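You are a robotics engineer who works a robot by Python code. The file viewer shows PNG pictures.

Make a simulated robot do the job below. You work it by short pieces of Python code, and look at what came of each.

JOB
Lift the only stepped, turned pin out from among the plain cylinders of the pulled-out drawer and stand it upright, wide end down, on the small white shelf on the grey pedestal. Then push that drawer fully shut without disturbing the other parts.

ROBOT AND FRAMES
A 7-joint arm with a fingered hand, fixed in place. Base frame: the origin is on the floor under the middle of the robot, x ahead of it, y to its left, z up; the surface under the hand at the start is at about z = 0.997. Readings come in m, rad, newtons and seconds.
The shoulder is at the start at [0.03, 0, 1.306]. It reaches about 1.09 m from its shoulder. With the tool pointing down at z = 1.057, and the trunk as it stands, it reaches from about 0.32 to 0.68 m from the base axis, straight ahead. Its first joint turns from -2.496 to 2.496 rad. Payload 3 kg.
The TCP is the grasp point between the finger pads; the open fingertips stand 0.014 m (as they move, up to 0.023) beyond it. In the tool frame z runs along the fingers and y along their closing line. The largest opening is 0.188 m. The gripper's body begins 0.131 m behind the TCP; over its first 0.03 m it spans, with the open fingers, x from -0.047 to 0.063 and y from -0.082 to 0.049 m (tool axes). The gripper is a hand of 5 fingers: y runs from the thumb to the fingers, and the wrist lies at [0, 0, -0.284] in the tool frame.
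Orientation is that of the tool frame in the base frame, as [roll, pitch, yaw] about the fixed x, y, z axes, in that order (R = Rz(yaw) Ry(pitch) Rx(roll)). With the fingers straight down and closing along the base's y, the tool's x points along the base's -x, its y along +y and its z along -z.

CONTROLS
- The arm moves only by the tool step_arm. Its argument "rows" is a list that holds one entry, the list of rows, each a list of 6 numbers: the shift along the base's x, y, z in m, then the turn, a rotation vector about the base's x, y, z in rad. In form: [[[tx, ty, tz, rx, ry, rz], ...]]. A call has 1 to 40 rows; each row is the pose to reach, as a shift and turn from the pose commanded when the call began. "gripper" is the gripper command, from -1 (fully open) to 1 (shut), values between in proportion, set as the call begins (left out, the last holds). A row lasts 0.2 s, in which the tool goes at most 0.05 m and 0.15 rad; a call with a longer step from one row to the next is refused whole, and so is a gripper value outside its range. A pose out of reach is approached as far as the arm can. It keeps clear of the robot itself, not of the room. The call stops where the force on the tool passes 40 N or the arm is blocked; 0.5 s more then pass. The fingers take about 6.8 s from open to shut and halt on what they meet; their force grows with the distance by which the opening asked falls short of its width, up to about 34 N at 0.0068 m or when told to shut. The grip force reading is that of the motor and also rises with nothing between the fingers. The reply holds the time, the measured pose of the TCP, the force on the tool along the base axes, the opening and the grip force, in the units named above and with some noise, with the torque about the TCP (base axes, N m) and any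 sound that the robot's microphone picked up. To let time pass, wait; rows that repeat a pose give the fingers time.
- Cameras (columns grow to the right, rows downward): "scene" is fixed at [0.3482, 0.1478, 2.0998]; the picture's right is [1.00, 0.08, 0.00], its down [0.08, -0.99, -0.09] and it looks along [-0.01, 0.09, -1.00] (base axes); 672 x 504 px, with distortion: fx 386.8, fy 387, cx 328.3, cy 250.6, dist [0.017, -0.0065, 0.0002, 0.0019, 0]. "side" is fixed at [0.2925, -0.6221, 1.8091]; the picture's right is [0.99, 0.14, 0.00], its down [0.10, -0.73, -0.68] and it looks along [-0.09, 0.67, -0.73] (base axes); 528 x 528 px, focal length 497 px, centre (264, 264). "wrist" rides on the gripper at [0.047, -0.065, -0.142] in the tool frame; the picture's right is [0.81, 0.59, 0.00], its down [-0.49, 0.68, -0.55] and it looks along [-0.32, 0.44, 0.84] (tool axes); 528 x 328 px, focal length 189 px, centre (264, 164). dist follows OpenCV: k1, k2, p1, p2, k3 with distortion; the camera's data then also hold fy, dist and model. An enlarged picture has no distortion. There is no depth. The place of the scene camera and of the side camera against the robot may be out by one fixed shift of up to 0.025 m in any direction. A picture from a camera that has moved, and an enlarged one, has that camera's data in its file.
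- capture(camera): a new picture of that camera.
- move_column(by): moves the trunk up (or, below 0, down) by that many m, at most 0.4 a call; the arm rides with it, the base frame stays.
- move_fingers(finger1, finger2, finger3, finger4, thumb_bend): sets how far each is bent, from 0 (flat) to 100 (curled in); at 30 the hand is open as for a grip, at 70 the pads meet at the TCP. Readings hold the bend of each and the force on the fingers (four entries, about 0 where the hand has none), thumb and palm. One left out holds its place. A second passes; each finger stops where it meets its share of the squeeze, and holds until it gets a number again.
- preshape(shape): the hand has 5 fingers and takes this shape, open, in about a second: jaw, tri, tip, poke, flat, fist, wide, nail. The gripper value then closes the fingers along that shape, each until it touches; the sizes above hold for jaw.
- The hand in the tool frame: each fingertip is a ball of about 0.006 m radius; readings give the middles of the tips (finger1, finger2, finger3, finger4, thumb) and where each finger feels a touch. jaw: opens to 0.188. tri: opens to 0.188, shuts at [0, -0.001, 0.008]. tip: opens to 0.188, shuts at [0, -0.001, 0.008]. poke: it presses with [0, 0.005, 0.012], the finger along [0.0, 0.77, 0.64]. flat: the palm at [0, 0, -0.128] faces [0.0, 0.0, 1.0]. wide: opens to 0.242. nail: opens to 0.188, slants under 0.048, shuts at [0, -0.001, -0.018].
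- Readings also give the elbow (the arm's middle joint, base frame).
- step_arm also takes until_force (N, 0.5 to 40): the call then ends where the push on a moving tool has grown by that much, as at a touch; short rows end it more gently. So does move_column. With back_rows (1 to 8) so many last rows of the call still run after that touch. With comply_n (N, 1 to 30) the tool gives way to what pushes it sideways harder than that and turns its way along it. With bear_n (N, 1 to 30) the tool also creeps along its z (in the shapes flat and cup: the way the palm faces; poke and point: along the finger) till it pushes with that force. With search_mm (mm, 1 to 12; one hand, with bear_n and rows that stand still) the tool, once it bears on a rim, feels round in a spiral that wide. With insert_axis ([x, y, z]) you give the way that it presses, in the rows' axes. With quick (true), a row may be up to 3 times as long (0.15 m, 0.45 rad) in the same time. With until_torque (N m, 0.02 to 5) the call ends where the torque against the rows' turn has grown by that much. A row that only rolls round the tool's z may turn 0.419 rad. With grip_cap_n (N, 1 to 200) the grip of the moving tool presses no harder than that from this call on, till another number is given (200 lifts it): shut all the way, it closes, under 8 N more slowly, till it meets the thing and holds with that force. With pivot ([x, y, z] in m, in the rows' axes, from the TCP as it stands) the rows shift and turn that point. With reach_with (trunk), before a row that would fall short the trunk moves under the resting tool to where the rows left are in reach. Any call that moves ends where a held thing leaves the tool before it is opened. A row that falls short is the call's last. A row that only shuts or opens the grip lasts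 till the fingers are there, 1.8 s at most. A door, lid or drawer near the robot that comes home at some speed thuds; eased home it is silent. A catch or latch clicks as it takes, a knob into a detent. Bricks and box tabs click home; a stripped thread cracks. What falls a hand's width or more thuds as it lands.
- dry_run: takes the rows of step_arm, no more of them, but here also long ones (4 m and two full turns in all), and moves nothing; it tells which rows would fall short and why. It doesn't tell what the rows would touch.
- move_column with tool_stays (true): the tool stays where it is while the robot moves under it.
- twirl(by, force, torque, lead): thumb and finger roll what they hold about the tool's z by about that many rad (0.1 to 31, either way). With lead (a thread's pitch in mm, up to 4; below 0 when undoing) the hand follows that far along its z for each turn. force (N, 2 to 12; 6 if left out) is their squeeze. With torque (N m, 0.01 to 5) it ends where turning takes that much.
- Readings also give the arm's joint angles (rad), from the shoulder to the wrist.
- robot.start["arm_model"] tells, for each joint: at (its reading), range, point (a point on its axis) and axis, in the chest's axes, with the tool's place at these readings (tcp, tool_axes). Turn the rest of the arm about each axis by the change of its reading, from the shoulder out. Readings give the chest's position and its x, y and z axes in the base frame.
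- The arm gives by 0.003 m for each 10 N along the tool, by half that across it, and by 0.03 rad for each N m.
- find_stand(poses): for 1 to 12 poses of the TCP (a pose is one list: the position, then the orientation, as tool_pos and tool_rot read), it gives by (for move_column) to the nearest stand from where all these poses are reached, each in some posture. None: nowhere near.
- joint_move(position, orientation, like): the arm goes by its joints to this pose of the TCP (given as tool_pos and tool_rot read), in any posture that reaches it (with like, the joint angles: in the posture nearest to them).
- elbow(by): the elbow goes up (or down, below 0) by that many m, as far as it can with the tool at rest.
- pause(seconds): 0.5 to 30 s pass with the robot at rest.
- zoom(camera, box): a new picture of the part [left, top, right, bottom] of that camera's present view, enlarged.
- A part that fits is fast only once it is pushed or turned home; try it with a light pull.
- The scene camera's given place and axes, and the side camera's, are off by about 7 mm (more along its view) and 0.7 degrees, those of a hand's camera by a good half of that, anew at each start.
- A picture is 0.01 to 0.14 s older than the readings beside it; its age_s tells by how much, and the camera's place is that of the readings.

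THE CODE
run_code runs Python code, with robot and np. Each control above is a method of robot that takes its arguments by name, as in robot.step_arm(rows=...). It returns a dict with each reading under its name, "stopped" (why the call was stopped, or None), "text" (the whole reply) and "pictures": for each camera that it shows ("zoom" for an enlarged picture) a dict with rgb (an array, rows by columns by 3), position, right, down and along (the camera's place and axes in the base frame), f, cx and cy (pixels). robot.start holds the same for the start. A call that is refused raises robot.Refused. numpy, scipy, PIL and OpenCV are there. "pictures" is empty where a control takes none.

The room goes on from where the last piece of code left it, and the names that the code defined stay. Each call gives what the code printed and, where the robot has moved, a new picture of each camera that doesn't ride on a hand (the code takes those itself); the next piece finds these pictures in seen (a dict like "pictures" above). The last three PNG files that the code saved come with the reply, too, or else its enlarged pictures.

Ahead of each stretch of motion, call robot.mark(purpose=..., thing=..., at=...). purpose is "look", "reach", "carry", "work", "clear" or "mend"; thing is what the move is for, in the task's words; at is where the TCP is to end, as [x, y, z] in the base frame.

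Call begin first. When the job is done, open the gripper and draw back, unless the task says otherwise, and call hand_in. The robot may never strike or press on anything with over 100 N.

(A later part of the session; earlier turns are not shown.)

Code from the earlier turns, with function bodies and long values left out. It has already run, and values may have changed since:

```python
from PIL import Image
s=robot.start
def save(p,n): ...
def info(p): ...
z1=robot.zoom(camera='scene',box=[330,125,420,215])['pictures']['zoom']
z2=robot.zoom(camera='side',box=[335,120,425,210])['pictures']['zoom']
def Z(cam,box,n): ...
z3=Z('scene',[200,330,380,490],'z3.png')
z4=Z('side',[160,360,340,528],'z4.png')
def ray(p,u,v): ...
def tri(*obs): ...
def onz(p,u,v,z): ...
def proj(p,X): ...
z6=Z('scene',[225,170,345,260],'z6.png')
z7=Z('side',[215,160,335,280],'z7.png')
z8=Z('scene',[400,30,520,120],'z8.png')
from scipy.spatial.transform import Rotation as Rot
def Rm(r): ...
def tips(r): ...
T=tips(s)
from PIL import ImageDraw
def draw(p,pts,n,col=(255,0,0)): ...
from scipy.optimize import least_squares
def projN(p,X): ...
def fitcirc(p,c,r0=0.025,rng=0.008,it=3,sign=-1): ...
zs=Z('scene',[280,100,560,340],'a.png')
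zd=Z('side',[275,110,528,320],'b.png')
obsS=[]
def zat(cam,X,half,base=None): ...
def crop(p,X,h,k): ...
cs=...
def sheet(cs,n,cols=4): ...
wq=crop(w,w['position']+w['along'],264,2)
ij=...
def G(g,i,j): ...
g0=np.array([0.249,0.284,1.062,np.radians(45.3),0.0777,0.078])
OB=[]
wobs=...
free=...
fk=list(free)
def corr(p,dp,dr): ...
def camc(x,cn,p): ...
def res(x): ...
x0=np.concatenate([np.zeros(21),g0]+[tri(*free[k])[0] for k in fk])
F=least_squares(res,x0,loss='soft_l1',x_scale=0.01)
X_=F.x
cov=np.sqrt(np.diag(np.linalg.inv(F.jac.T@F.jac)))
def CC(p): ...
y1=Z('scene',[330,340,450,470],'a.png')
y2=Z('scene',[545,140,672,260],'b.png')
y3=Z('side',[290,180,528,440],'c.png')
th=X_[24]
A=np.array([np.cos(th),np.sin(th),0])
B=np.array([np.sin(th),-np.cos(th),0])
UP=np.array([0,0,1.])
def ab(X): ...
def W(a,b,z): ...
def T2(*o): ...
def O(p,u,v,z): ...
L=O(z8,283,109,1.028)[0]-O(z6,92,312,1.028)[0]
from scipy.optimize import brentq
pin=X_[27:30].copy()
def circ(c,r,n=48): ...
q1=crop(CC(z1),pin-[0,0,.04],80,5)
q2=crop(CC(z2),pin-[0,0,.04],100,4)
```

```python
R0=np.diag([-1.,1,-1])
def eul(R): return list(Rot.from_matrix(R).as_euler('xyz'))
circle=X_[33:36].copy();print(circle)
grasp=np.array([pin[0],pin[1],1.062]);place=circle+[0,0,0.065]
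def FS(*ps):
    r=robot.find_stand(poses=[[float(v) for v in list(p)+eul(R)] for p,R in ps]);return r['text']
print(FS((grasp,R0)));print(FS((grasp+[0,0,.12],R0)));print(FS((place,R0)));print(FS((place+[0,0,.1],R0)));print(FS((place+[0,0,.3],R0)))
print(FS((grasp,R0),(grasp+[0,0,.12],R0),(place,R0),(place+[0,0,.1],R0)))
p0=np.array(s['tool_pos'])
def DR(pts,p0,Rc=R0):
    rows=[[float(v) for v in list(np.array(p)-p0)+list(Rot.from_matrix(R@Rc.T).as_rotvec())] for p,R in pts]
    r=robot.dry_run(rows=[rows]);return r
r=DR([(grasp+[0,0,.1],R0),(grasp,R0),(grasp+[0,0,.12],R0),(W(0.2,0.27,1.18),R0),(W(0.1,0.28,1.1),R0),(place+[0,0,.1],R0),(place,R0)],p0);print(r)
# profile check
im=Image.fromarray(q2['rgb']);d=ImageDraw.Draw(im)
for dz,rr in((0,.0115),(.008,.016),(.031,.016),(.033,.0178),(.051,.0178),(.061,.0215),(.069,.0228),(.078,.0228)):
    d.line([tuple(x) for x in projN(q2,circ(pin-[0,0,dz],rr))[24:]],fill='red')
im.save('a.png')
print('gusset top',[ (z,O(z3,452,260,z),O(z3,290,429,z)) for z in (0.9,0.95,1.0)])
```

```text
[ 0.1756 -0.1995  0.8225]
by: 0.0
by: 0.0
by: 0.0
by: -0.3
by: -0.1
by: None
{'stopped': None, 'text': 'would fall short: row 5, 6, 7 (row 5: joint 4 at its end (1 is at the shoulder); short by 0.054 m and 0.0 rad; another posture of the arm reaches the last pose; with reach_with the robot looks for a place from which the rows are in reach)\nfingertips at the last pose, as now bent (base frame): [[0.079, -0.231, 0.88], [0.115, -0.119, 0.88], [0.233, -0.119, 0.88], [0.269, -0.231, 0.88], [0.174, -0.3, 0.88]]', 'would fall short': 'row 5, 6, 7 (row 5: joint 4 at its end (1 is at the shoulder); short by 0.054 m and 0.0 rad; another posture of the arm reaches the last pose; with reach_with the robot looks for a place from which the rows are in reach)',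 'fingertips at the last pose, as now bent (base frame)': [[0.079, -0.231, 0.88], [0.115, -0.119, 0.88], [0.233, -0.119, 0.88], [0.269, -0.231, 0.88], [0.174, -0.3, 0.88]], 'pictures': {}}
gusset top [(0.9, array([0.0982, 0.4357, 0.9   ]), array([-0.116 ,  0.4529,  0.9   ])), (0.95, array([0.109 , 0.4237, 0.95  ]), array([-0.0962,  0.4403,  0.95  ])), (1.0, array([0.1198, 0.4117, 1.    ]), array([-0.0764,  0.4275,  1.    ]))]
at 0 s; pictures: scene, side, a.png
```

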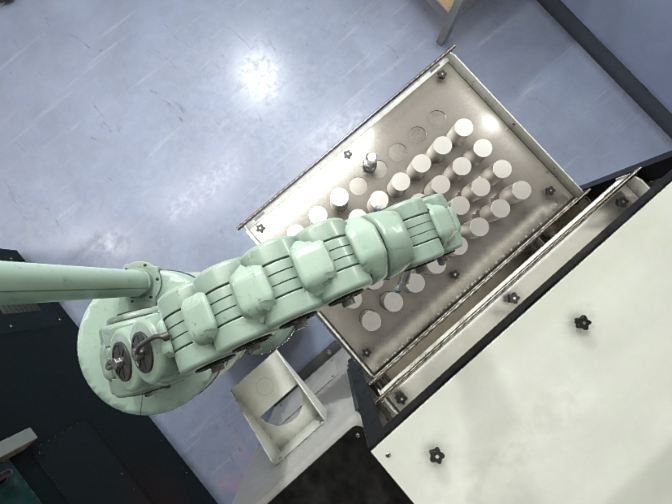

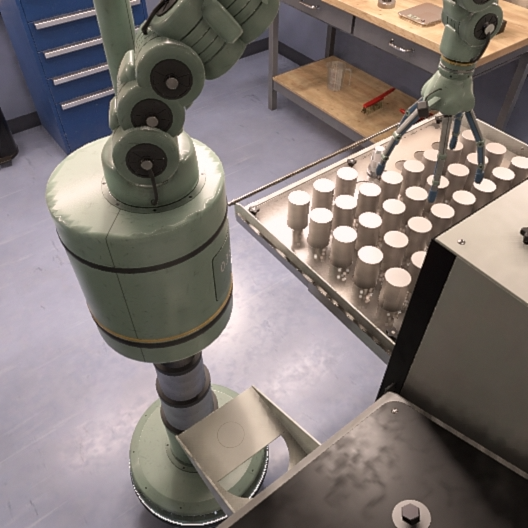

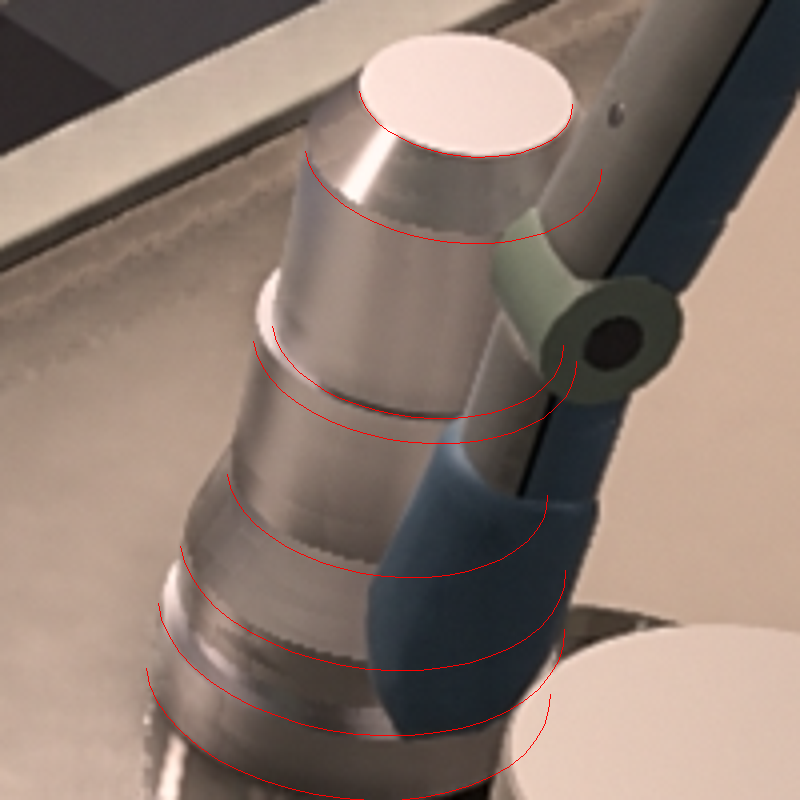

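```python
u=circle.copy();u[2]=0;rc=np.linalg.norm(u);u/=rc
for z in (0.78,0.81,0.84,0.87,0.9,0.95,1.0,1.1,1.2,1.23,1.26,1.28,1.3,1.33,1.36):
    r=DR([(W(0.3,0.27,1.2),R0),(u*0.36+UP*1.2,R0),(u*0.36+UP*z,R0),(u*rc+UP*z,R0)],p0)
    print(z,r['text'].split('\n')[0][:200])
```

```text
0.78 every row is in reach
0.81 every row is in reach
0.84 every row is in reach
0.87 every row is in reach
0.9 every row is in reach
0.95 every row is in reach
1.0 would fall short: row 4 (row 4: joint 4 at its end (1 is at the shoulder); short by 0.018 m and 0.0 rad; the last pose is in reach with the trunk moved by 0.05 m; with reach_with the robot looks for a
1.1 would fall short: row 4 (row 4: joint 4 at its end (1 is at the shoulder); short by 0.036 m and 0.0 rad; the last pose is in reach with the trunk moved by -0.15 m; with reach_with the robot looks for 
1.2 would fall short: row 4 (row 4: joint 4 at its end (1 is at the shoulder); short by 0.023 m and 0.0 rad; the last pose is in reach with the trunk moved by -0.05 m; with reach_with the robot looks for 
1.23 would fall short: row 4 (row 4: joint 4 at its end (1 is at the shoulder); short by 0.01 m and 0.0 rad; the last pose is in reach with the trunk moved by -0.05 m; with reach_with the robot looks for a
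1.26 every row is in reach
1.28 every row is in reach
1.3 every row is in reach
1.33 every row is in reach
1.36 every row is in reach
at 0 s; pictures: scene, side
```

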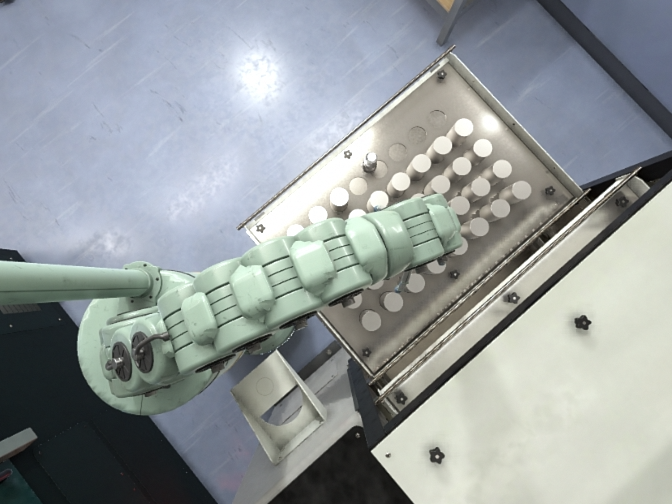

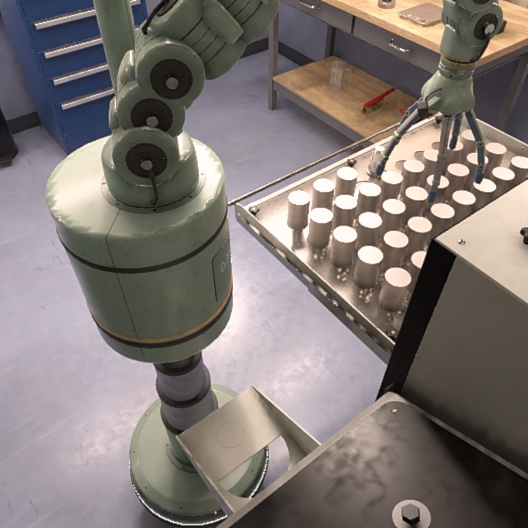

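```python
am=s['arm_model']
def Rv(v): return Rot.from_rotvec(v).as_matrix()
ex,ey,ez=np.eye(3)
def FK(q,ch=1.3914,L5=0.058,d6=0.06,d=0.0606):
    p=np.array([0.03,0,ch]);R=Rv(-ez*q[0]);P=[]
    for ax,n,qq in((ey,3,q[1]),(ex,2,q[2]),(ey,4,q[3])):
        for i in range(n): P.append(p);R=R@Rv(ax*qq);p=p+R@ez*d
    P.append(p);R=R@Rv(ez*q[4]);p=p+R@ez*L5
    for i in range(3): P.append(p);R=R@Rv(ey*q[5]);p=p+R@ez*d6
    P.append(p);R=R@Rv(ez*q[6]);p=p+R@ez*0.2238
    return p,R@Rfix,np.array(P)
Rfix=np.eye(3);p,R,P=FK(am['at'],0);Rfix=R.T@np.array(am['tool_axes']).T;print(p,am['tcp'],Rfix,P[[2,4,8,9,12,13]]-np.array(am['point'])[1:])
Rfix=np.round(Rfix)
rg=np.array(am['range'])
def IK(p,R,q0,ch=1.3914):
    def f(q):
        a,b,_=FK(q,ch);return np.concatenate([(a-p)*10,Rot.from_matrix(b@R.T).as_rotvec()*3,(q-q0)*0.02*np.array([1,3,2,4,1,3,1])/2])
    r=least_squares(f,np.clip(q0,rg[:,0]+1e-4,rg[:,1]-1e-4),bounds=(rg[:,0],rg[:,1]));return r.x,np.linalg.norm(r.fun[:3])/10
def boxd(P,lo,hi):
    Q=np.array([ab(x) for x in P]);return np.linalg.norm(np.maximum(np.maximum(np.array(lo)-Q,Q-np.array(hi)),0),axis=1).min()
def check(path,q,ch=1.3914,step=1):
    for k,(p,R) in enumerate(path):
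        q,e=IK(p,R,np.array(q),ch);t,_,P=FK(q,ch);H=np.array([t-R[:,2]*x for x in np.linspace(0,.2,6)]+[t+R@[.047,-.065,-.142]])
        if k%step==0 or k==len(path)-1:
            print(k,ab(p).round(3),q.round(2),'err %.3f'%e,'cab arm %.3f hand %.3f'%(boxd(P,[.21,.405,0],[1.12,1.1,1.375]),boxd(H,[.21,.405,0],[1.12,1.1,1.375])),'ped %.3f'%boxd(np.vstack([P,H]),[-.25,.44,0],[.21,1,1.08]))
    return q
def pol(r,deg,z): return W(r*np.sin(np.radians(deg)),r*np.cos(np.radians(deg)),z)
path=[grasp+[0,0,.1],grasp,grasp+[0,0,.12],pol(.55,80,1.19),pol(.42,62,1.19),pol(.34,42,1.18),pol(.318,25,1.12),pol(.31,10,1.05),pol(.295,0,0.99),pol(.272,-3.6,.94),place]
check([(p,R0) for p in path],s['joint angles'])
print(DR([(p,R0) for p in path],p0)['text'])
```

```text
[ 0.5131  0.2414 -0.1772] [0.5124, 0.241, -0.1776] [[-0.0001 -1.     -0.0001]
 [ 1.     -0.0001  0.0001]
 [-0.0001 -0.0001  1.    ]] [[-0.      0.     -0.    ]
 [-0.     -0.      0.    ]
 [-0.0002 -0.      0.    ]
 [-0.0001 -0.     -0.    ]
 [ 0.0006  0.0003  0.0004]
 [ 0.0007  0.0003  0.0004]]
0 [ 0.664 -0.031  1.162] [-0.81  0.49 -0.04 -0.    0.01  0.56 -0.68] err 0.000 cab arm 0.405 hand 0.423 ped 0.522
1 [ 0.664 -0.031  1.062] [-0.8   0.55 -0.04  0.   -0.01  0.49 -0.68] err 0.000 cab arm 0.400 hand 0.423 ped 0.522
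2 [ 0.664 -0.031  1.182] [-0.82  0.49 -0.03 -0.02  0.01  0.58 -0.69] err 0.000 cab arm 0.407 hand 0.423 ped 0.522
3 [0.542 0.096 1.19 ] [-0.68  0.29  0.04  0.31 -0.05  0.35 -0.92] err 0.000 cab arm 0.312 hand 0.297 ped 0.487
4 [0.371 0.197 1.19 ] [-0.36  0.16  0.08  0.5  -0.23  0.22 -1.1 ] err 0.000 cab arm 0.211 hand 0.195 ped 0.311
5 [0.228 0.253 1.18 ] [ 0.05  0.11  0.09  0.6  -0.41  0.15 -1.3 ] err 0.000 cab arm 0.155 hand 0.152 ped 0.213
6 [0.134 0.288 1.12 ] [ 0.39  0.16  0.04  0.64 -0.57  0.05 -1.44] err 0.000 cab arm 0.139 hand 0.139 ped 0.157
7 [0.054 0.305 1.05 ] [ 0.67  0.25 -0.06  0.63 -0.61 -0.06 -1.55] err 0.000 cab arm 0.183 hand 0.185 ped 0.135
8 [-0.     0.295  0.99 ] [ 0.86  0.32 -0.17  0.63 -0.51 -0.13 -1.67] err 0.000 cab arm 0.207 hand 0.237 ped 0.142
9 [-0.017  0.272  0.94 ] [ 0.94  0.39 -0.25  0.62 -0.35 -0.19 -1.76] err 0.000 cab arm 0.190 hand 0.263 ped 0.156
10 [-0.017  0.265  0.888] [ 1.01  0.45 -0.3   0.58 -0.21 -0.2  -1.82] err 0.000 cab arm 0.182 hand 0.266 ped 0.162
every row is in reach
fingertips at the last pose, as now bent (base frame): [[0.079, -0.231, 0.88], [0.115, -0.119, 0.88], [0.233, -0.119, 0.88], [0.269, -0.231, 0.88], [0.174, -0.3, 0.88]]
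at 0 s; pictures: scene, side
```

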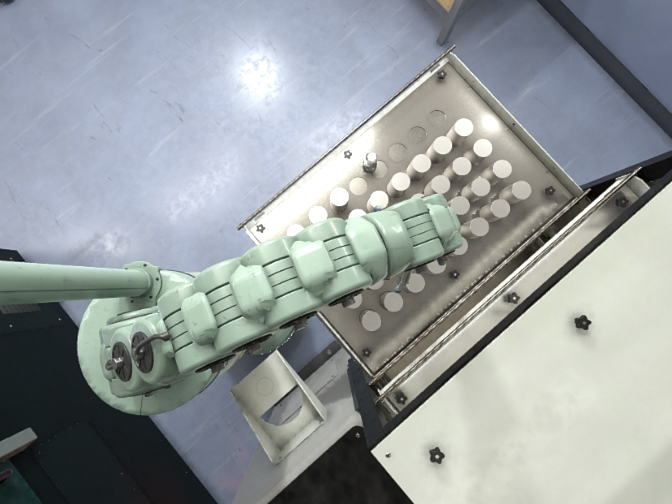

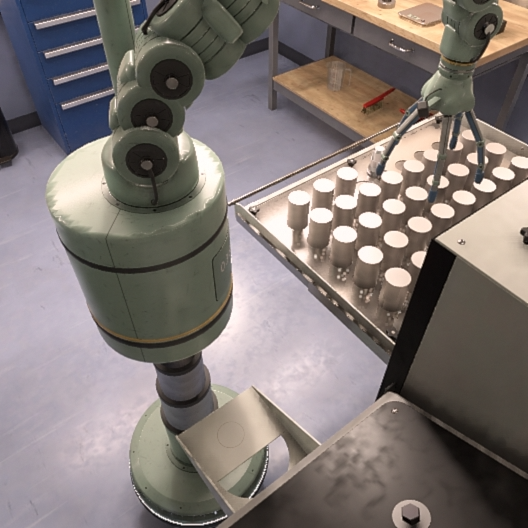

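```python
from scipy.interpolate import CubicSpline,PchipInterpolator
from scipy.spatial.transform import Slerp
def prof(n,ramp=0.3):
    t=np.linspace(0,1,2001);v=np.minimum(1,np.minimum(t,1-t)/ramp);v=0.5-0.5*np.cos(np.pi*v)+0.04;c=np.cumsum(v);c=(c-c[0])/(c[-1]-c[0])
    return np.interp(np.arange(1,n+1)/n,t,c)
def spl(wp,n,ramp=0.3):
    wp=np.array(wp);t=np.r_[0,np.cumsum(np.linalg.norm(np.diff(wp,axis=0),axis=1))]
    M=np.array([A,B,UP]);f=PchipInterpolator(t,wp@M.T);tt=np.linspace(0,t[-1],1000);L=np.r_[0,np.cumsum(np.linalg.norm(np.diff(f(tt),axis=0),axis=1))]
    return f(np.interp(prof(n,ramp)*L[-1],L,tt))@M
cmd=p0.copy();Rc=R0.copy()
def mkrows(P,Rs=None):
    return [[float(v) for v in list(p-cmd)+(list(Rot.from_matrix(Rs[i]@Rc.T).as_rotvec()) if Rs is not None else [0,0,0])] for i,p in enumerate(P)]
def show(r):
    for k in r:
        if k not in('text','pictures','chest axes'): print(k,':',r[k])
def go(P,Rs=None,**kw):
    global cmd,Rc,last
    r=robot.step_arm(rows=[mkrows(P,Rs)],**kw);last=r
    if r['stopped']: cmd=np.array(r['tool_pos']);Rc=Rm(r)
    else:
        cmd=np.array(P[-1]);Rc=Rs[-1] if Rs is not None else Rc
    show(r);return r
pre=np.array([pin[0],pin[1],1.115])
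P=spl([cmd,pre+[0.012,-0.045,0.055],pre],16)
print(robot.dry_run(rows=[mkrows(P)])['text'])
robot.mark(purpose='reach',thing='stepped, turned pin',at=[float(v) for v in grasp])
r=go(P,gripper=0.25)
w1=robot.capture(camera='wrist')['pictures']['wrist']
wq1=crop(CC(w1),pin,110,4);draw(wq1,[pin]+list(tips(r)),'a.png')
d1=CC(zat('side',pin,44));draw(d1,[pin]+list(tips(r)),'b.png')
```

```text
every row is in reach
fingertips at the last pose, as now bent (base frame): [[0.35, 0.46, 1.108], [0.386, 0.572, 1.108], [0.504, 0.572, 1.108], [0.54, 0.46, 1.108], [0.445, 0.391, 1.108]]
stopped : None
clock : 3.7
tool_pos : [0.4448, 0.4887, 1.1157]
tool_rot : [3.141, 0.001, 3.142]
ft_force : [-0.7, -0.2, -0.6]
torque : [0.0, -0.01, -0.02]
grip_width : 0.0718
gripper_force : 0.1
shape : jaw
bend : [55.0, 55.0, 55.0, 55.0, 55.0]
finger forces : [0.1, 0.0, 0.0, 0.0, 0.1, 0.1]
fingertips : [[0.0388, -0.0131, 0.0072], [0.0245, 0.0327, 0.0074], [-0.0243, 0.0328, 0.0074], [-0.0386, -0.0136, 0.0072], [-0.0002, -0.0423, 0.0064]]
joint angles : [-0.586, 0.543, -0.192, -0.038, -0.021, 0.557, -0.6]
elbow : [0.3297, 0.3214, 1.4659]
joints allow a turn about the tool's z of : [3.665, -2.269]
trunk travel left (down, up) : [-0.415, 0.075]
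chest position : [-0.0002, 0.0003, 1.3914]
at 4 s; pictures: scene, side, a.png, b.png
```

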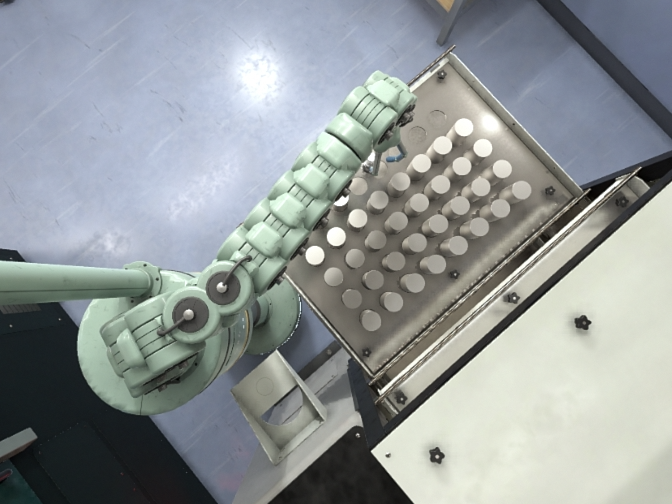

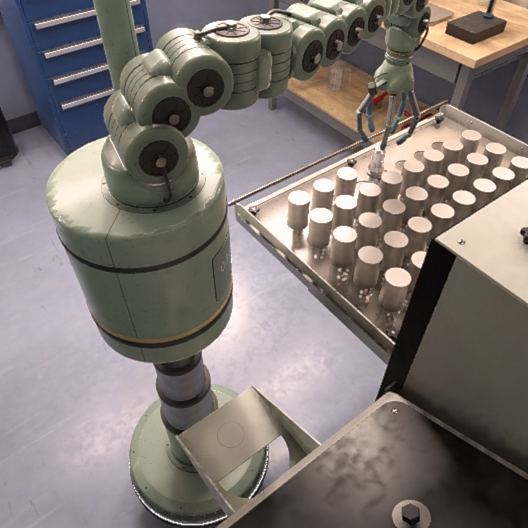

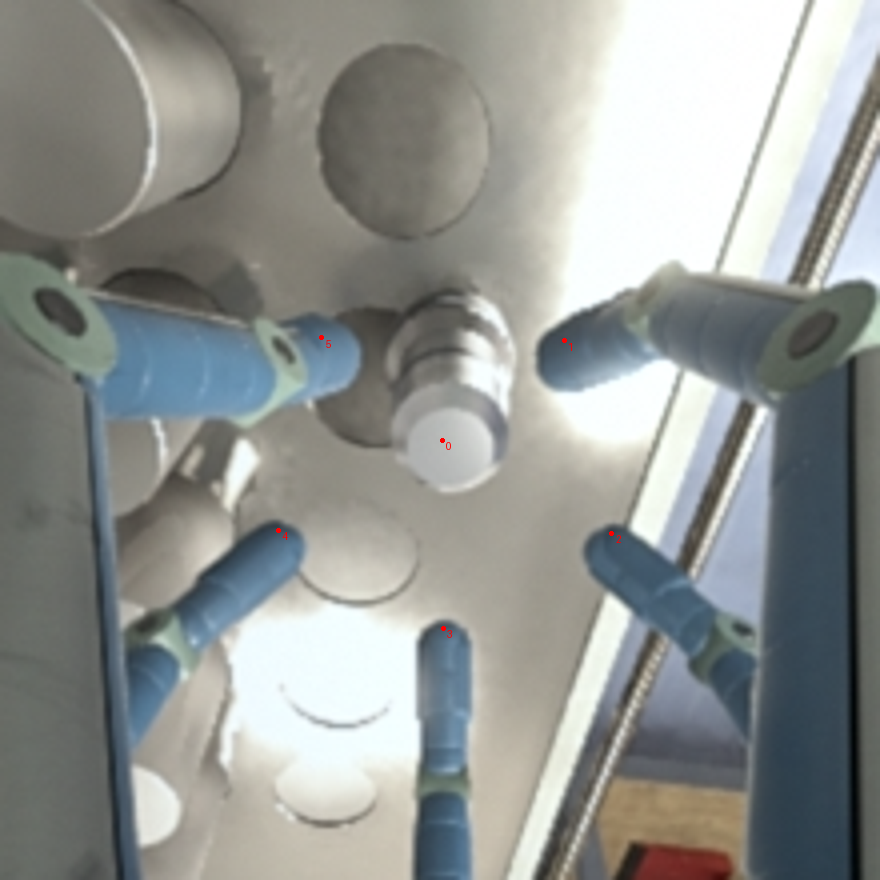

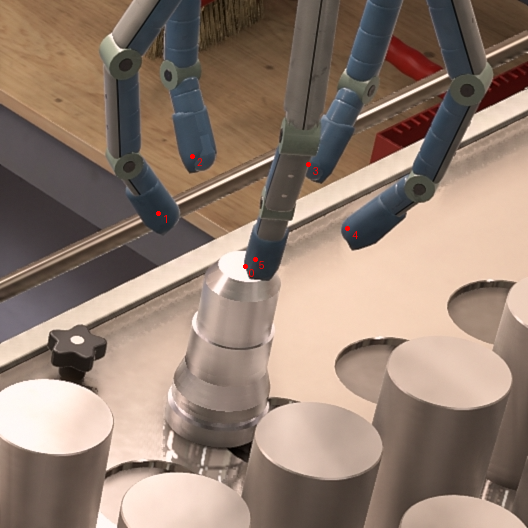

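```python
print(w1['position'],Rm(r).T@(w1['position']-r['tool_pos']),FK(r['joint angles'])[0])
for i in range(3):
    c=robot.capture(camera='wrist');print({k:c[k] for k in c if k in('tool_pos','clock')},c['pictures']['wrist']['position'])
uvT=np.array([(571,358),(612,551),(444,647),(279,547),(327,352)],float)
TT=tips(r)
def f(x): return np.concatenate([(projN(corr(wq1,x[:3],x[3:]),TT)-uvT).ravel()/3,x[:3]/0.004,x[3:]/0.006])
x=least_squares(f,np.zeros(6),x_scale=0.01);print(x.x,x.fun.round(1))
wc=corr(wq1,x.x[:3],x.x[3:])
print('wrist pin',onz(wc,450,447,1.076),fitcirc(wc,onz(wc,450,447,1.076),r0=0.0115,rng=0.003), 'raw',onz(wq1,450,447,1.076))
print(tri((wc,450,447),(CC(z2),263.5,167)),tri((wc,450,447),(CC(z1),317.5,179)))
cs2=[crop(d1,t,50,3) for t in TT];e1=CC(zat('scene',TT[3],42));cs2+=[crop(e1,t,50,3) for t in TT[[3,4]]];sheet(cs2,'a.png')
```

```text
[0.3976 0.4252 1.2566] [ 0.0471 -0.0634 -0.141 ] [0.4461 0.4897 1.1155]
{} [0.3976 0.4252 1.2566]
{} [0.3976 0.4252 1.2566]
{} [0.3976 0.4252 1.2566]
[-0.0003 -0.0022 -0.0032 -0.0025  0.0014  0.0047] [-0.6  0.2  1.2 -0.2  0.3 -0.8  0.1 -0.2 -0.7  0.7 -0.1 -0.5 -0.8 -0.4  0.2  0.8]
wrist pin [0.4451 0.4899 1.076 ] (array([0.4456, 0.491 , 1.076 ]), np.float64(0.011843853058312792), np.float64(0.7916666666666666)) raw [0.4469 0.4936 1.076 ]
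(array([0.4462, 0.49  , 1.0761]), [0.0011, 0.0011]) (array([0.4487, 0.4954, 1.062 ]), [0.0002, 0.0002])
at 4 s; pictures: a.png
```

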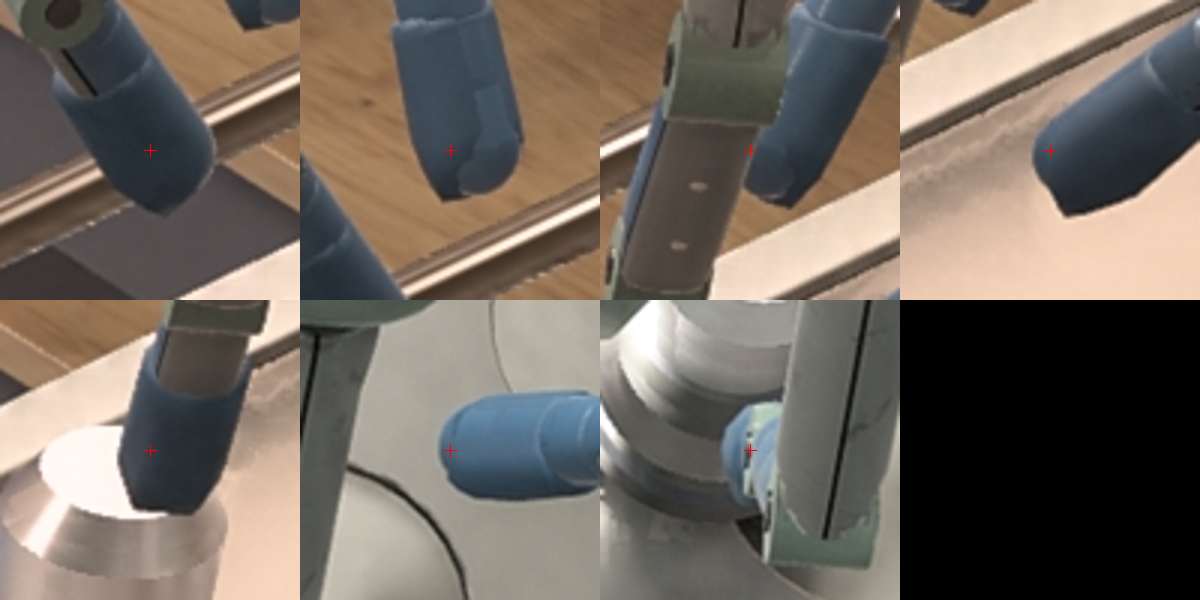

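```python
grasp=cmd+[0,0.0012,0];grasp[2]=1.0628
robot.mark(purpose='reach',thing='stepped, turned pin',at=[float(v) for v in grasp])
r=go(spl([cmd,grasp],6))
if not r['stopped'] and max(r['finger forces'])<1:
    r=go([cmd],gripper=1)
w2=robot.capture(camera='wrist')['pictures']['wrist'];save(crop(w2,pin,80,4),'a.png')
d2=CC(zat('side',pin,44));save(d2,'b.png')
```

```text
stopped : None
clock : 5.4
tool_pos : [0.4444, 0.49, 1.0613]
tool_rot : [-3.14, -0.001, 3.142]
ft_force : [0.3, -0.1, 0.4]
torque : [-0.01, -0.02, 0.0]
grip_width : 0.0718
gripper_force : 0.0
shape : jaw
bend : [55.0, 55.0, 55.0, 55.0, 55.0]
finger forces : [0.1, 0.0, 0.1, 0.0, 0.1, 0.1]
fingertips : [[0.0388, -0.0131, 0.0072], [0.0245, 0.0327, 0.0074], [-0.0243, 0.0328, 0.0074], [-0.0386, -0.0136, 0.0072], [-0.0002, -0.0423, 0.0064]]
joint angles : [-0.677, 0.567, -0.131, -0.024, -0.033, 0.515, -0.632]
elbow : [0.3275, 0.3305, 1.4352]
joints allow a turn about the tool's z of : [3.665, -2.269]
trunk travel left (down, up) : [-0.415, 0.075]
chest position : [0.0004, 0.0001, 1.3943]
stopped : None
clock : 8.1
tool_pos : [0.4445, 0.4901, 1.0615]
tool_rot : [-3.14, 0.001, 3.142]
ft_force : [0.5, 0.4, 0.0]
mean force : [0.08, 0.09, -0.01]
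torque : [0.02, 0.02, 0.04]
grip_width : 0.0318
gripper_force : 27.1
shape : jaw
bend : [64.0, 64.0, 65.0, 65.0, 63.0]
finger forces : [23.3, 21.6, 21.1, 22.4, 22.3, 0.0]
fingertips : [[0.0201, -0.0057, 0.0069], [0.012, 0.0168, 0.0072], [-0.0113, 0.0163, 0.0059], [-0.0184, -0.0064, 0.0072], [0.0, -0.0198, 0.006]]
touch : [[0.0172, -0.006, 0.0075], [0.0108, 0.0136, 0.0069], [-0.0101, 0.0143, 0.0066], [-0.015, -0.005, 0.0069], [0.0007, -0.0165, 0.0073]]
joint angles : [-0.677, 0.565, -0.133, -0.023, -0.033, 0.513, -0.63]
elbow : [0.3306, 0.3304, 1.4331]
joints allow a turn about the tool's z of : [3.665, -2.269]
trunk travel left (down, up) : [-0.415, 0.075]
chest position : [0.0004, 0.0001, 1.394]
at 8 s; pictures: scene, side, a.png, b.png
```

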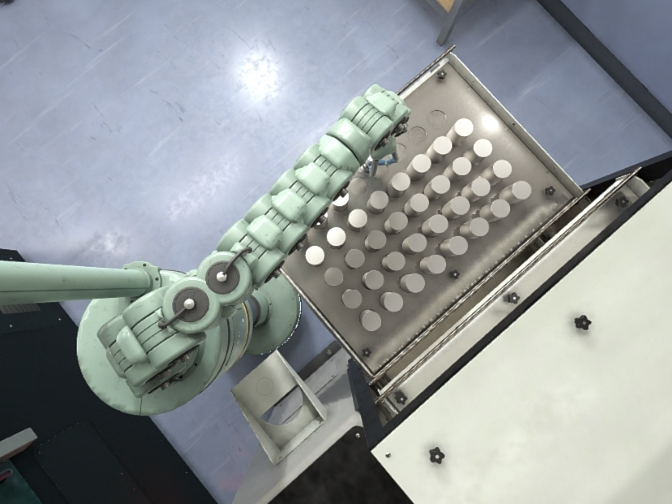

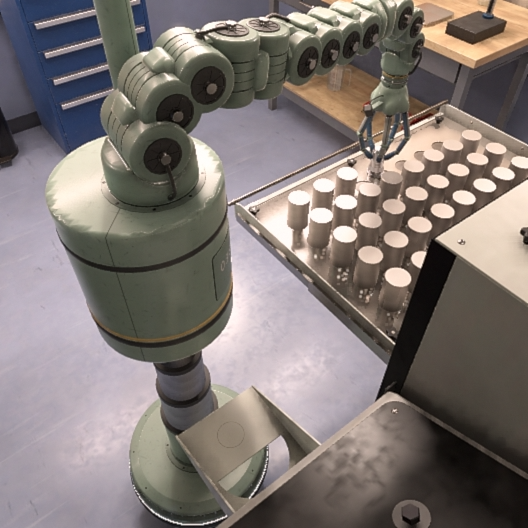

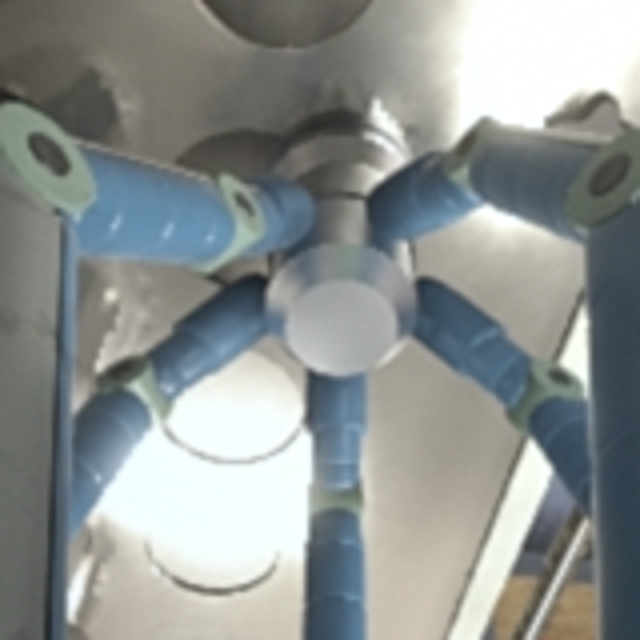

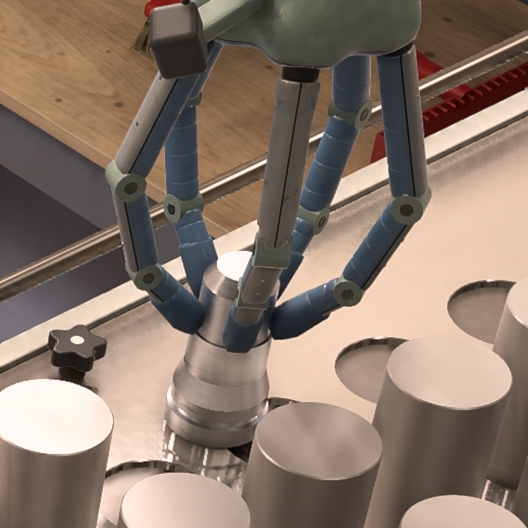

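```python
place=circle+[0,0,0.0645]
robot.mark(purpose='carry',thing='stepped, turned pin',at=[float(v) for v in place])
up=cmd.copy();up[2]=1.175
r=go(spl([cmd,up],8))
w3=robot.capture(camera='wrist')['pictures']['wrist'];save(crop(w3,pin+[0,0,.112],80,4),'a.png')
d3=CC(zat('side',pin+[0,0,.1],44));save(d3,'b.png')
wp=[cmd,pol(.55,82,1.19),pol(.43,64,1.19),pol(.35,44,1.18),pol(.322,26,1.125),pol(.312,11,1.055),pol(.295,1,0.99),pol(.270,-3.6,.935)]
P=spl(wp,32,0.25);print(np.linalg.norm(np.diff(P,axis=0),axis=1).max())
print(robot.dry_run(rows=[mkrows(list(P)+[place])])['text'])
check([(p,R0) for p in P],r['joint angles'],step=2)
```

```text
stopped : None
clock : 10.2
tool_pos : [0.4466, 0.4923, 1.1752]
tool_rot : [3.141, -0.001, 3.142]
ft_force : [-0.3, -0.4, -1.7]
torque : [-0.01, -0.01, 0.02]
grip_width : 0.0316
gripper_force : 33.7
shape : jaw
bend : [64.0, 64.0, 65.0, 65.0, 63.0]
finger forces : [30.8, 29.9, 28.8, 29.8, 32.1, 0.0]
fingertips : [[0.0201, -0.0057, 0.0069], [0.012, 0.0165, 0.0061], [-0.0111, 0.0151, 0.0065], [-0.0168, -0.0066, 0.0069], [0.0001, -0.0183, 0.0054]]
touch : [[0.0167, -0.0062, 0.007], [0.0104, 0.0142, 0.0071], [-0.0094, 0.0147, 0.0054], [-0.0149, -0.0054, 0.0065], [-0.0001, -0.0174, 0.0058]]
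joint angles : [-0.71, 0.503, -0.106, -0.033, 0.014, 0.586, -0.646]
elbow : [0.3237, 0.3274, 1.5125]
joints allow a turn about the tool's z of : [3.665, -2.269]
trunk travel left (down, up) : [-0.415, 0.075]
chest position : [0.0003, 0.0014, 1.3909]
0.036894652927483895
every row is in reach
fingertips at the last pose, as now bent (base frame): [[0.154, -0.206, 0.881], [0.162, -0.184, 0.881], [0.185, -0.185, 0.882], [0.191, -0.206, 0.881], [0.174, -0.219, 0.882]]
0 [ 0.663 -0.031  1.175] [-0.7   0.5  -0.11 -0.03  0.02  0.58 -0.64] err 0.000 cab arm 0.389 hand 0.423 ped 0.522
2 [ 0.653 -0.021  1.177] [-0.58  0.47 -0.18  0.01  0.05  0.55 -0.62] err 0.000 cab arm 0.375 hand 0.413 ped 0.522
4 [0.626 0.006 1.182] [-0.35  0.42 -0.31  0.08  0.18  0.51 -0.63] err 0.000 cab arm 0.357 hand 0.387 ped 0.522
6 [0.58  0.048 1.188] [-0.1   0.34 -0.45  0.15  0.44  0.45 -0.75] err 0.000 cab arm 0.359 hand 0.345 ped 0.522
8 [0.523 0.094 1.19 ] [ 0.03  0.23 -0.54  0.25  0.8   0.4  -1.06] err 0.000 cab arm 0.313 hand 0.298 ped 0.479
10 [0.464 0.139 1.19 ] [ 0.01  0.17 -0.56  0.35  1.05  0.38 -1.42] err 0.000 cab arm 0.269 hand 0.254 ped 0.409
12 [0.403 0.179 1.19 ] [-0.01  0.14 -0.55  0.44  1.18  0.36 -1.74] err 0.000 cab arm 0.229 hand 0.213 ped 0.342
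14 [0.337 0.213 1.189] [-0.01  0.12 -0.53  0.51  1.27  0.34 -2.05] err 0.000 cab arm 0.196 hand 0.179 ped 0.282
16 [0.269 0.241 1.183] [ 0.05  0.1  -0.5   0.57  1.34  0.32 -2.35] err 0.000 cab arm 0.167 hand 0.152 ped 0.231
18 [0.203 0.268 1.166] [ 0.17  0.11 -0.47  0.61  1.44  0.29 -2.68] err 0.000 cab arm 0.138 hand 0.137 ped 0.192
20 [0.144 0.289 1.127] [ 0.35  0.15 -0.23  0.63  1.33  0.14 -3.  ] err 0.000 cab arm 0.134 hand 0.134 ped 0.158
22 [0.088 0.303 1.082] [ 0.56  0.21  0.01  0.63  0.86 -0.01 -3.  ] err 0.000 cab arm 0.159 hand 0.159 ped 0.137
24 [0.036 0.304 1.03 ] [ 0.74  0.27  0.1   0.63  0.57 -0.08 -3.  ] err 0.000 cab arm 0.201 hand 0.201 ped 0.136
26 [0.    0.292 0.981] [ 0.87  0.34  0.13  0.62  0.37 -0.13 -3.  ] err 0.000 cab arm 0.238 hand 0.238 ped 0.142
28 [-0.013  0.277  0.948] [ 0.92  0.38  0.15  0.62  0.27 -0.17 -3.  ] err 0.000 cab arm 0.257 hand 0.257 ped 0.151
30 [-0.017  0.27   0.937] [ 0.93  0.39  0.16  0.62  0.23 -0.18 -3.  ] err 0.000 cab arm 0.264 hand 0.264 ped 0.157
31 [-0.017  0.27   0.935] [ 0.94  0.4   0.16  0.62  0.23 -0.18 -3.  ] err 0.000 cab arm 0.264 hand 0.264 ped 0.158
at 10 s; pictures: scene, side, a.png, b.png
```

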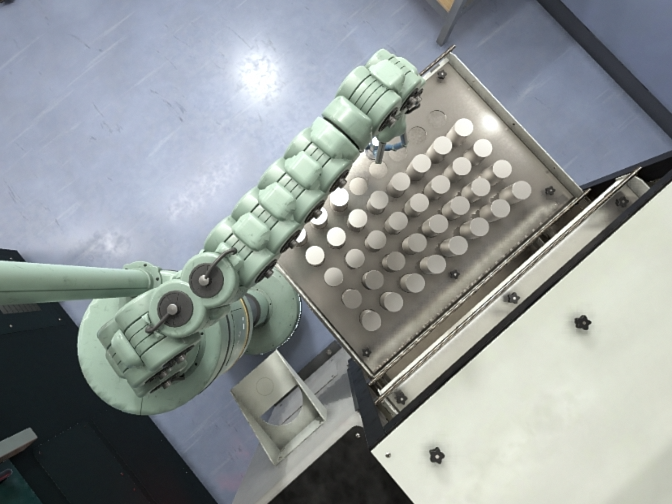

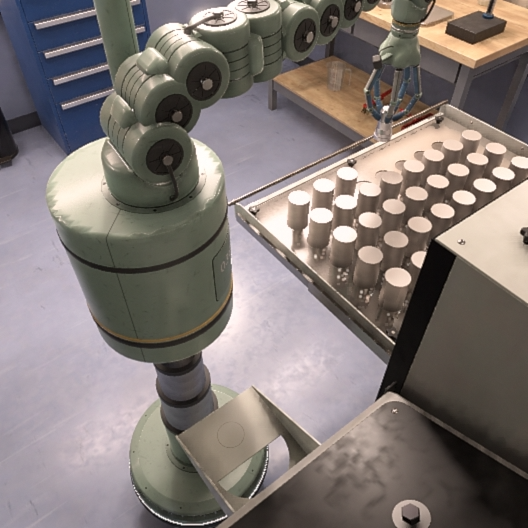

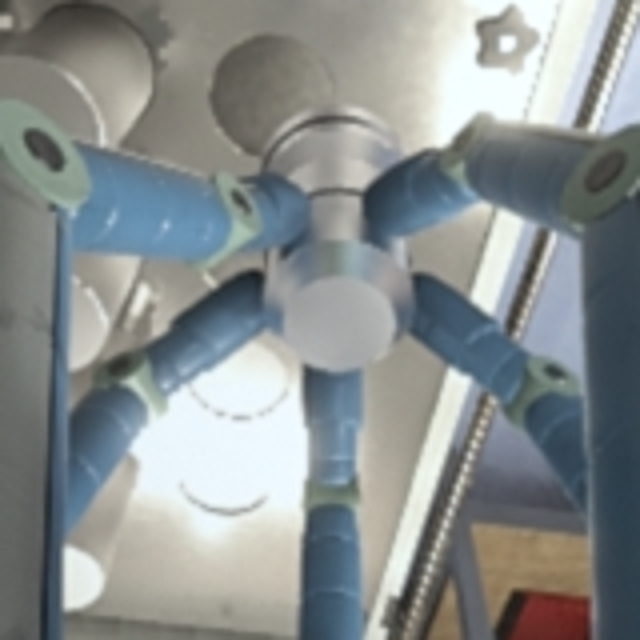

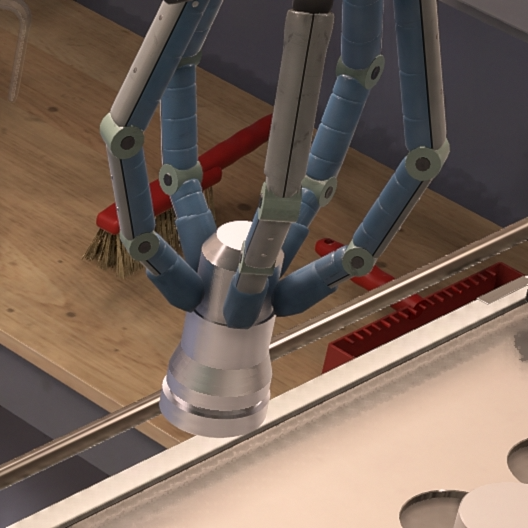

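```python
r=go(P)
w4=robot.capture(camera='wrist')['pictures']['wrist'];t=np.array(r['tool_pos'])
wq4=crop(CC(w4),t-[0,0,.05],110,4);draw(wq4,[circle,t-[0,0,.0645]],'a.png')
d4=CC(Z('side',[150,350,328,528],'b.png'));draw(d4,[circle,t-[0,0,.0645]]+list(tips(r)),'b.png')
```

```text
stopped : None
clock : 17.0
tool_pos : [0.1768, -0.2036, 0.937]
tool_rot : [3.141, 0.001, 3.142]
ft_force : [0.8, 0.2, -1.5]
torque : [-0.01, 0.01, -0.02]
grip_width : 0.0317
gripper_force : 34.2
shape : jaw
bend : [64.0, 64.0, 65.0, 65.0, 63.0]
finger forces : [32.1, 30.4, 28.6, 29.9, 31.5, 0.0]
fingertips : [[0.0187, -0.0061, 0.0068], [0.012, 0.0165, 0.0061], [-0.0111, 0.0151, 0.0065], [-0.0176, -0.0061, 0.0068], [0.0001, -0.0183, 0.0054]]
touch : [[0.0173, -0.0068, 0.0076], [0.0114, 0.0137, 0.0074], [-0.0091, 0.0149, 0.0068], [-0.015, -0.0048, 0.0064], [0.0006, -0.0167, 0.0058]]
joint angles : [0.944, 0.393, -0.284, 0.623, -0.367, -0.204, -1.679]
elbow : [0.2819, -0.2129, 1.4325]
joints allow a turn about the tool's z of : [6.283, -1.92]
trunk travel left (down, up) : [-0.415, 0.075]
chest position : [-0.0007, 0.0002, 1.3888]
b.png 1475.4 338.2 -255.1 (528, 528, 3)
at 17 s; pictures: scene, side, a.png, b.png
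```

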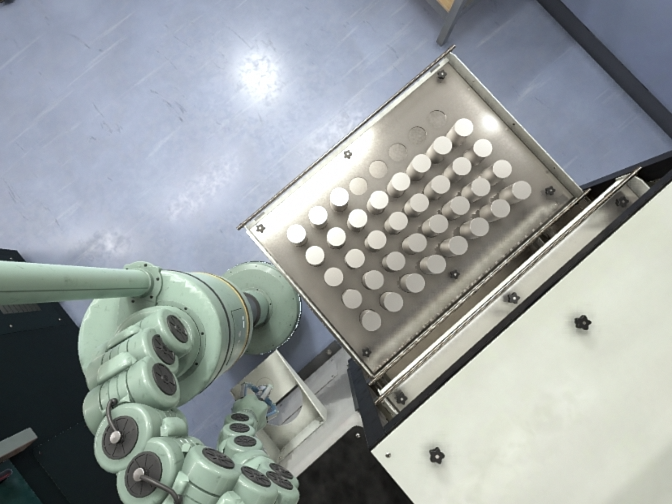

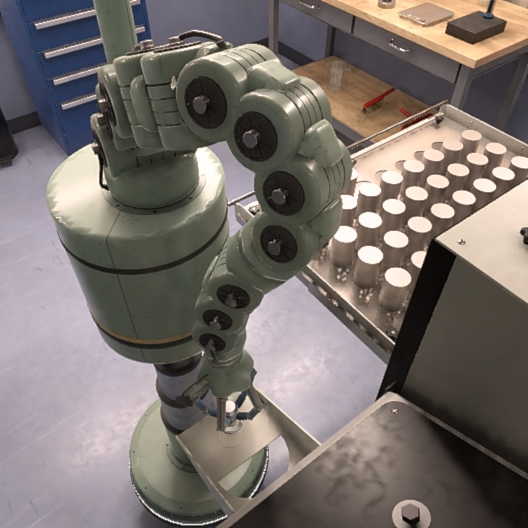

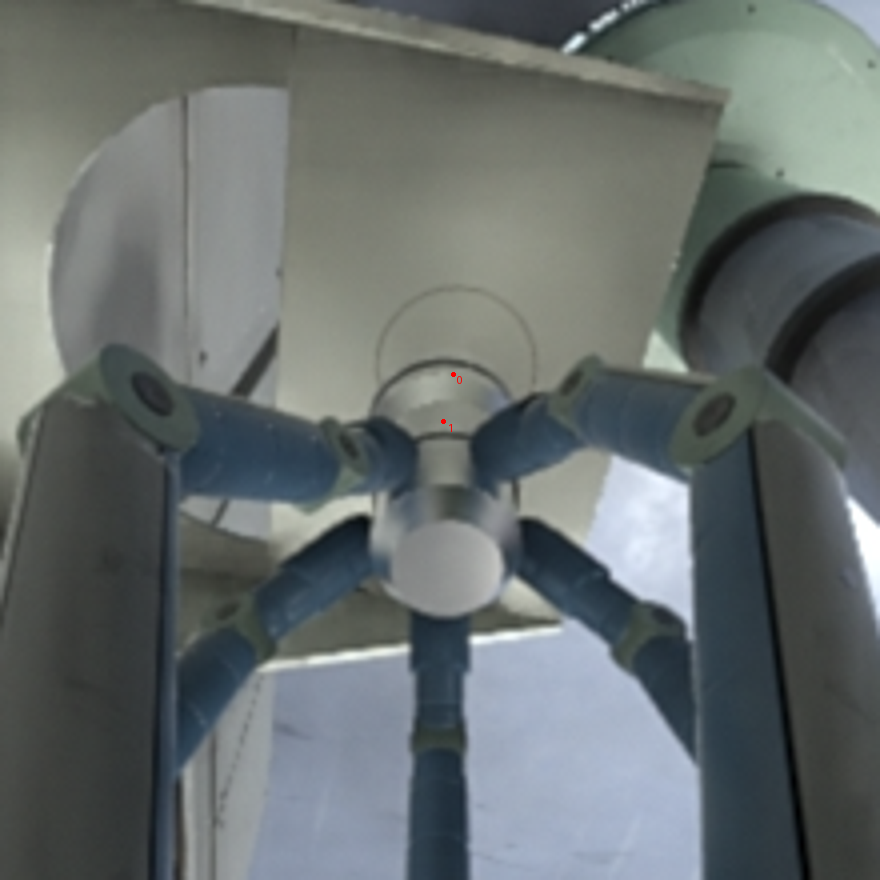

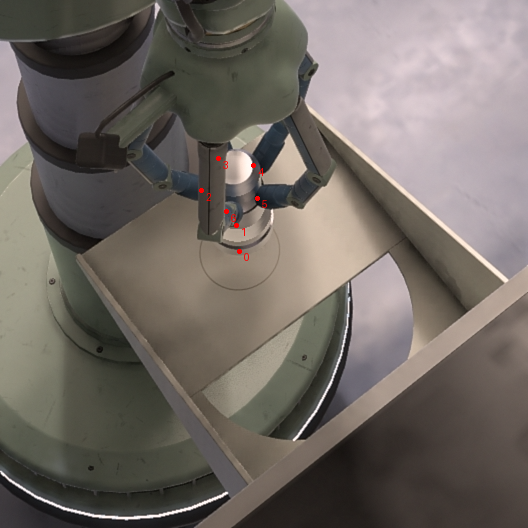

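```python
wc4=corr(wq4,x.x[:3],x.x[3:])
for cam in (wq4,wc4):
  print('pin top',onz(cam,446,568,t[2]+0.0145)-t)
  for z in (0.8125,0.8225):
    pts=np.array([onz(cam,u,v,z) for u,v in((456,286),(377,362),(535,362),(400,308),(512,308))])
    f_=least_squares(lambda q:np.linalg.norm(pts[:,:2]-q[:2],axis=1)-q[2],[.17,-.2,.03])
    print(z,f_.x,ab(onz(cam,728,95,z)),ab(onz(cam,561,626,z)),ab(onz(cam,289,87,z)))
print(np.linalg.norm(onz(CC(z4),168.3,254.5,.8225)-onz(CC(z4),247,254.5,.8225))/2, cmd,t)
```

```text
pin top [-0.0007 -0.0003  0.0145]
0.8125 [ 0.1755 -0.198   0.0283] [-0.1102  0.1986  0.8125] [0.0906 0.1981 0.8125] [-0.0912  0.3279  0.8125]
0.8225 [ 0.1738 -0.2007  0.0273] [-0.1099  0.2018  0.8225] [0.0835 0.2013 0.8225] [-0.0915  0.3262  0.8225]
pin top [-0.0028 -0.0044  0.0145]
0.8125 [ 0.1738 -0.2016  0.0279] [-0.113   0.2012  0.8125] [0.0849 0.2    0.8125] [-0.0936  0.3287  0.8125]
0.8225 [ 0.1722 -0.2043  0.0269] [-0.1125  0.2043  0.8225] [0.0779 0.2031 0.8225] [-0.0939  0.327   0.8225]
0.02751367841638047 [ 0.1784 -0.2027  0.935 ] [ 0.1768 -0.2036  0.937 ]
at 17 s; pictures: none, as the robot has not moved
```

```python
tg=np.array([0.1765,-0.1993,0.885])
robot.mark(purpose='carry',thing='stepped, turned pin',at=[float(v) for v in tg])
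zz=list(np.arange(0.930,0.8999,-0.005))+[0.896,0.893]+list(np.arange(0.891,0.872,-0.0015))
P=[np.r_[cmd[:2]+(tg[:2]-cmd[:2])*min(1,(i+1)/5),z] for i,z in enumerate(zz)]
r=go(P,until_force=3.5)
w5=robot.capture(camera='wrist')['pictures']['wrist'];t=np.array(r['tool_pos'])
save(crop(CC(w5),t-[0,0,.05],110,3),'a.png')
d5=CC(Z('side',[180,380,280,480],'b.png'))
```

```text
stopped : stopped in row 16: the force on the tool changed by as much as was asked; the commanded pose now lies on the row's line, as far along as the tool got
clock : 20.7
tool_pos : [0.1752, -0.1997, 0.8869]
tool_rot : [3.141, 0.001, 3.142]
ft_force : [0.2, -0.8, -2.7]
torque : [0.03, 0.03, 0.02]
grip_width : 0.0319
gripper_force : 34.8
shape : jaw
bend : [64.0, 64.0, 65.0, 65.0, 63.0]
finger forces : [32.5, 31.4, 28.3, 30.1, 31.8, 0.0]
fingertips : [[0.0187, -0.0061, 0.0068], [0.0116, 0.0158, 0.0066], [-0.0111, 0.0151, 0.0065], [-0.0176, -0.0061, 0.0068], [0.0001, -0.0183, 0.0054]]
touch : [[0.0164, -0.0055, 0.0074], [0.0109, 0.0141, 0.0072], [-0.0092, 0.0135, 0.0066], [-0.0154, -0.005, 0.0067], [0.0013, -0.0164, 0.0059]]
joint angles : [1.023, 0.452, -0.37, 0.586, -0.248, -0.209, -1.663]
elbow : [0.2769, -0.2091, 1.382]
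joints allow a turn about the tool's z of : [6.283, -1.745]
trunk travel left (down, up) : [-0.412, 0.078]
chest position : [-0.0007, 0.0002, 1.3888]
stopped in row 16 : the force on the tool changed by as much as was asked; the commanded pose now lies on the row's line, as far along as the tool got
b.png 2626.3 443.5 -612.5 (528, 528, 3)
at 21 s; pictures: scene, side, a.png, b.png
```

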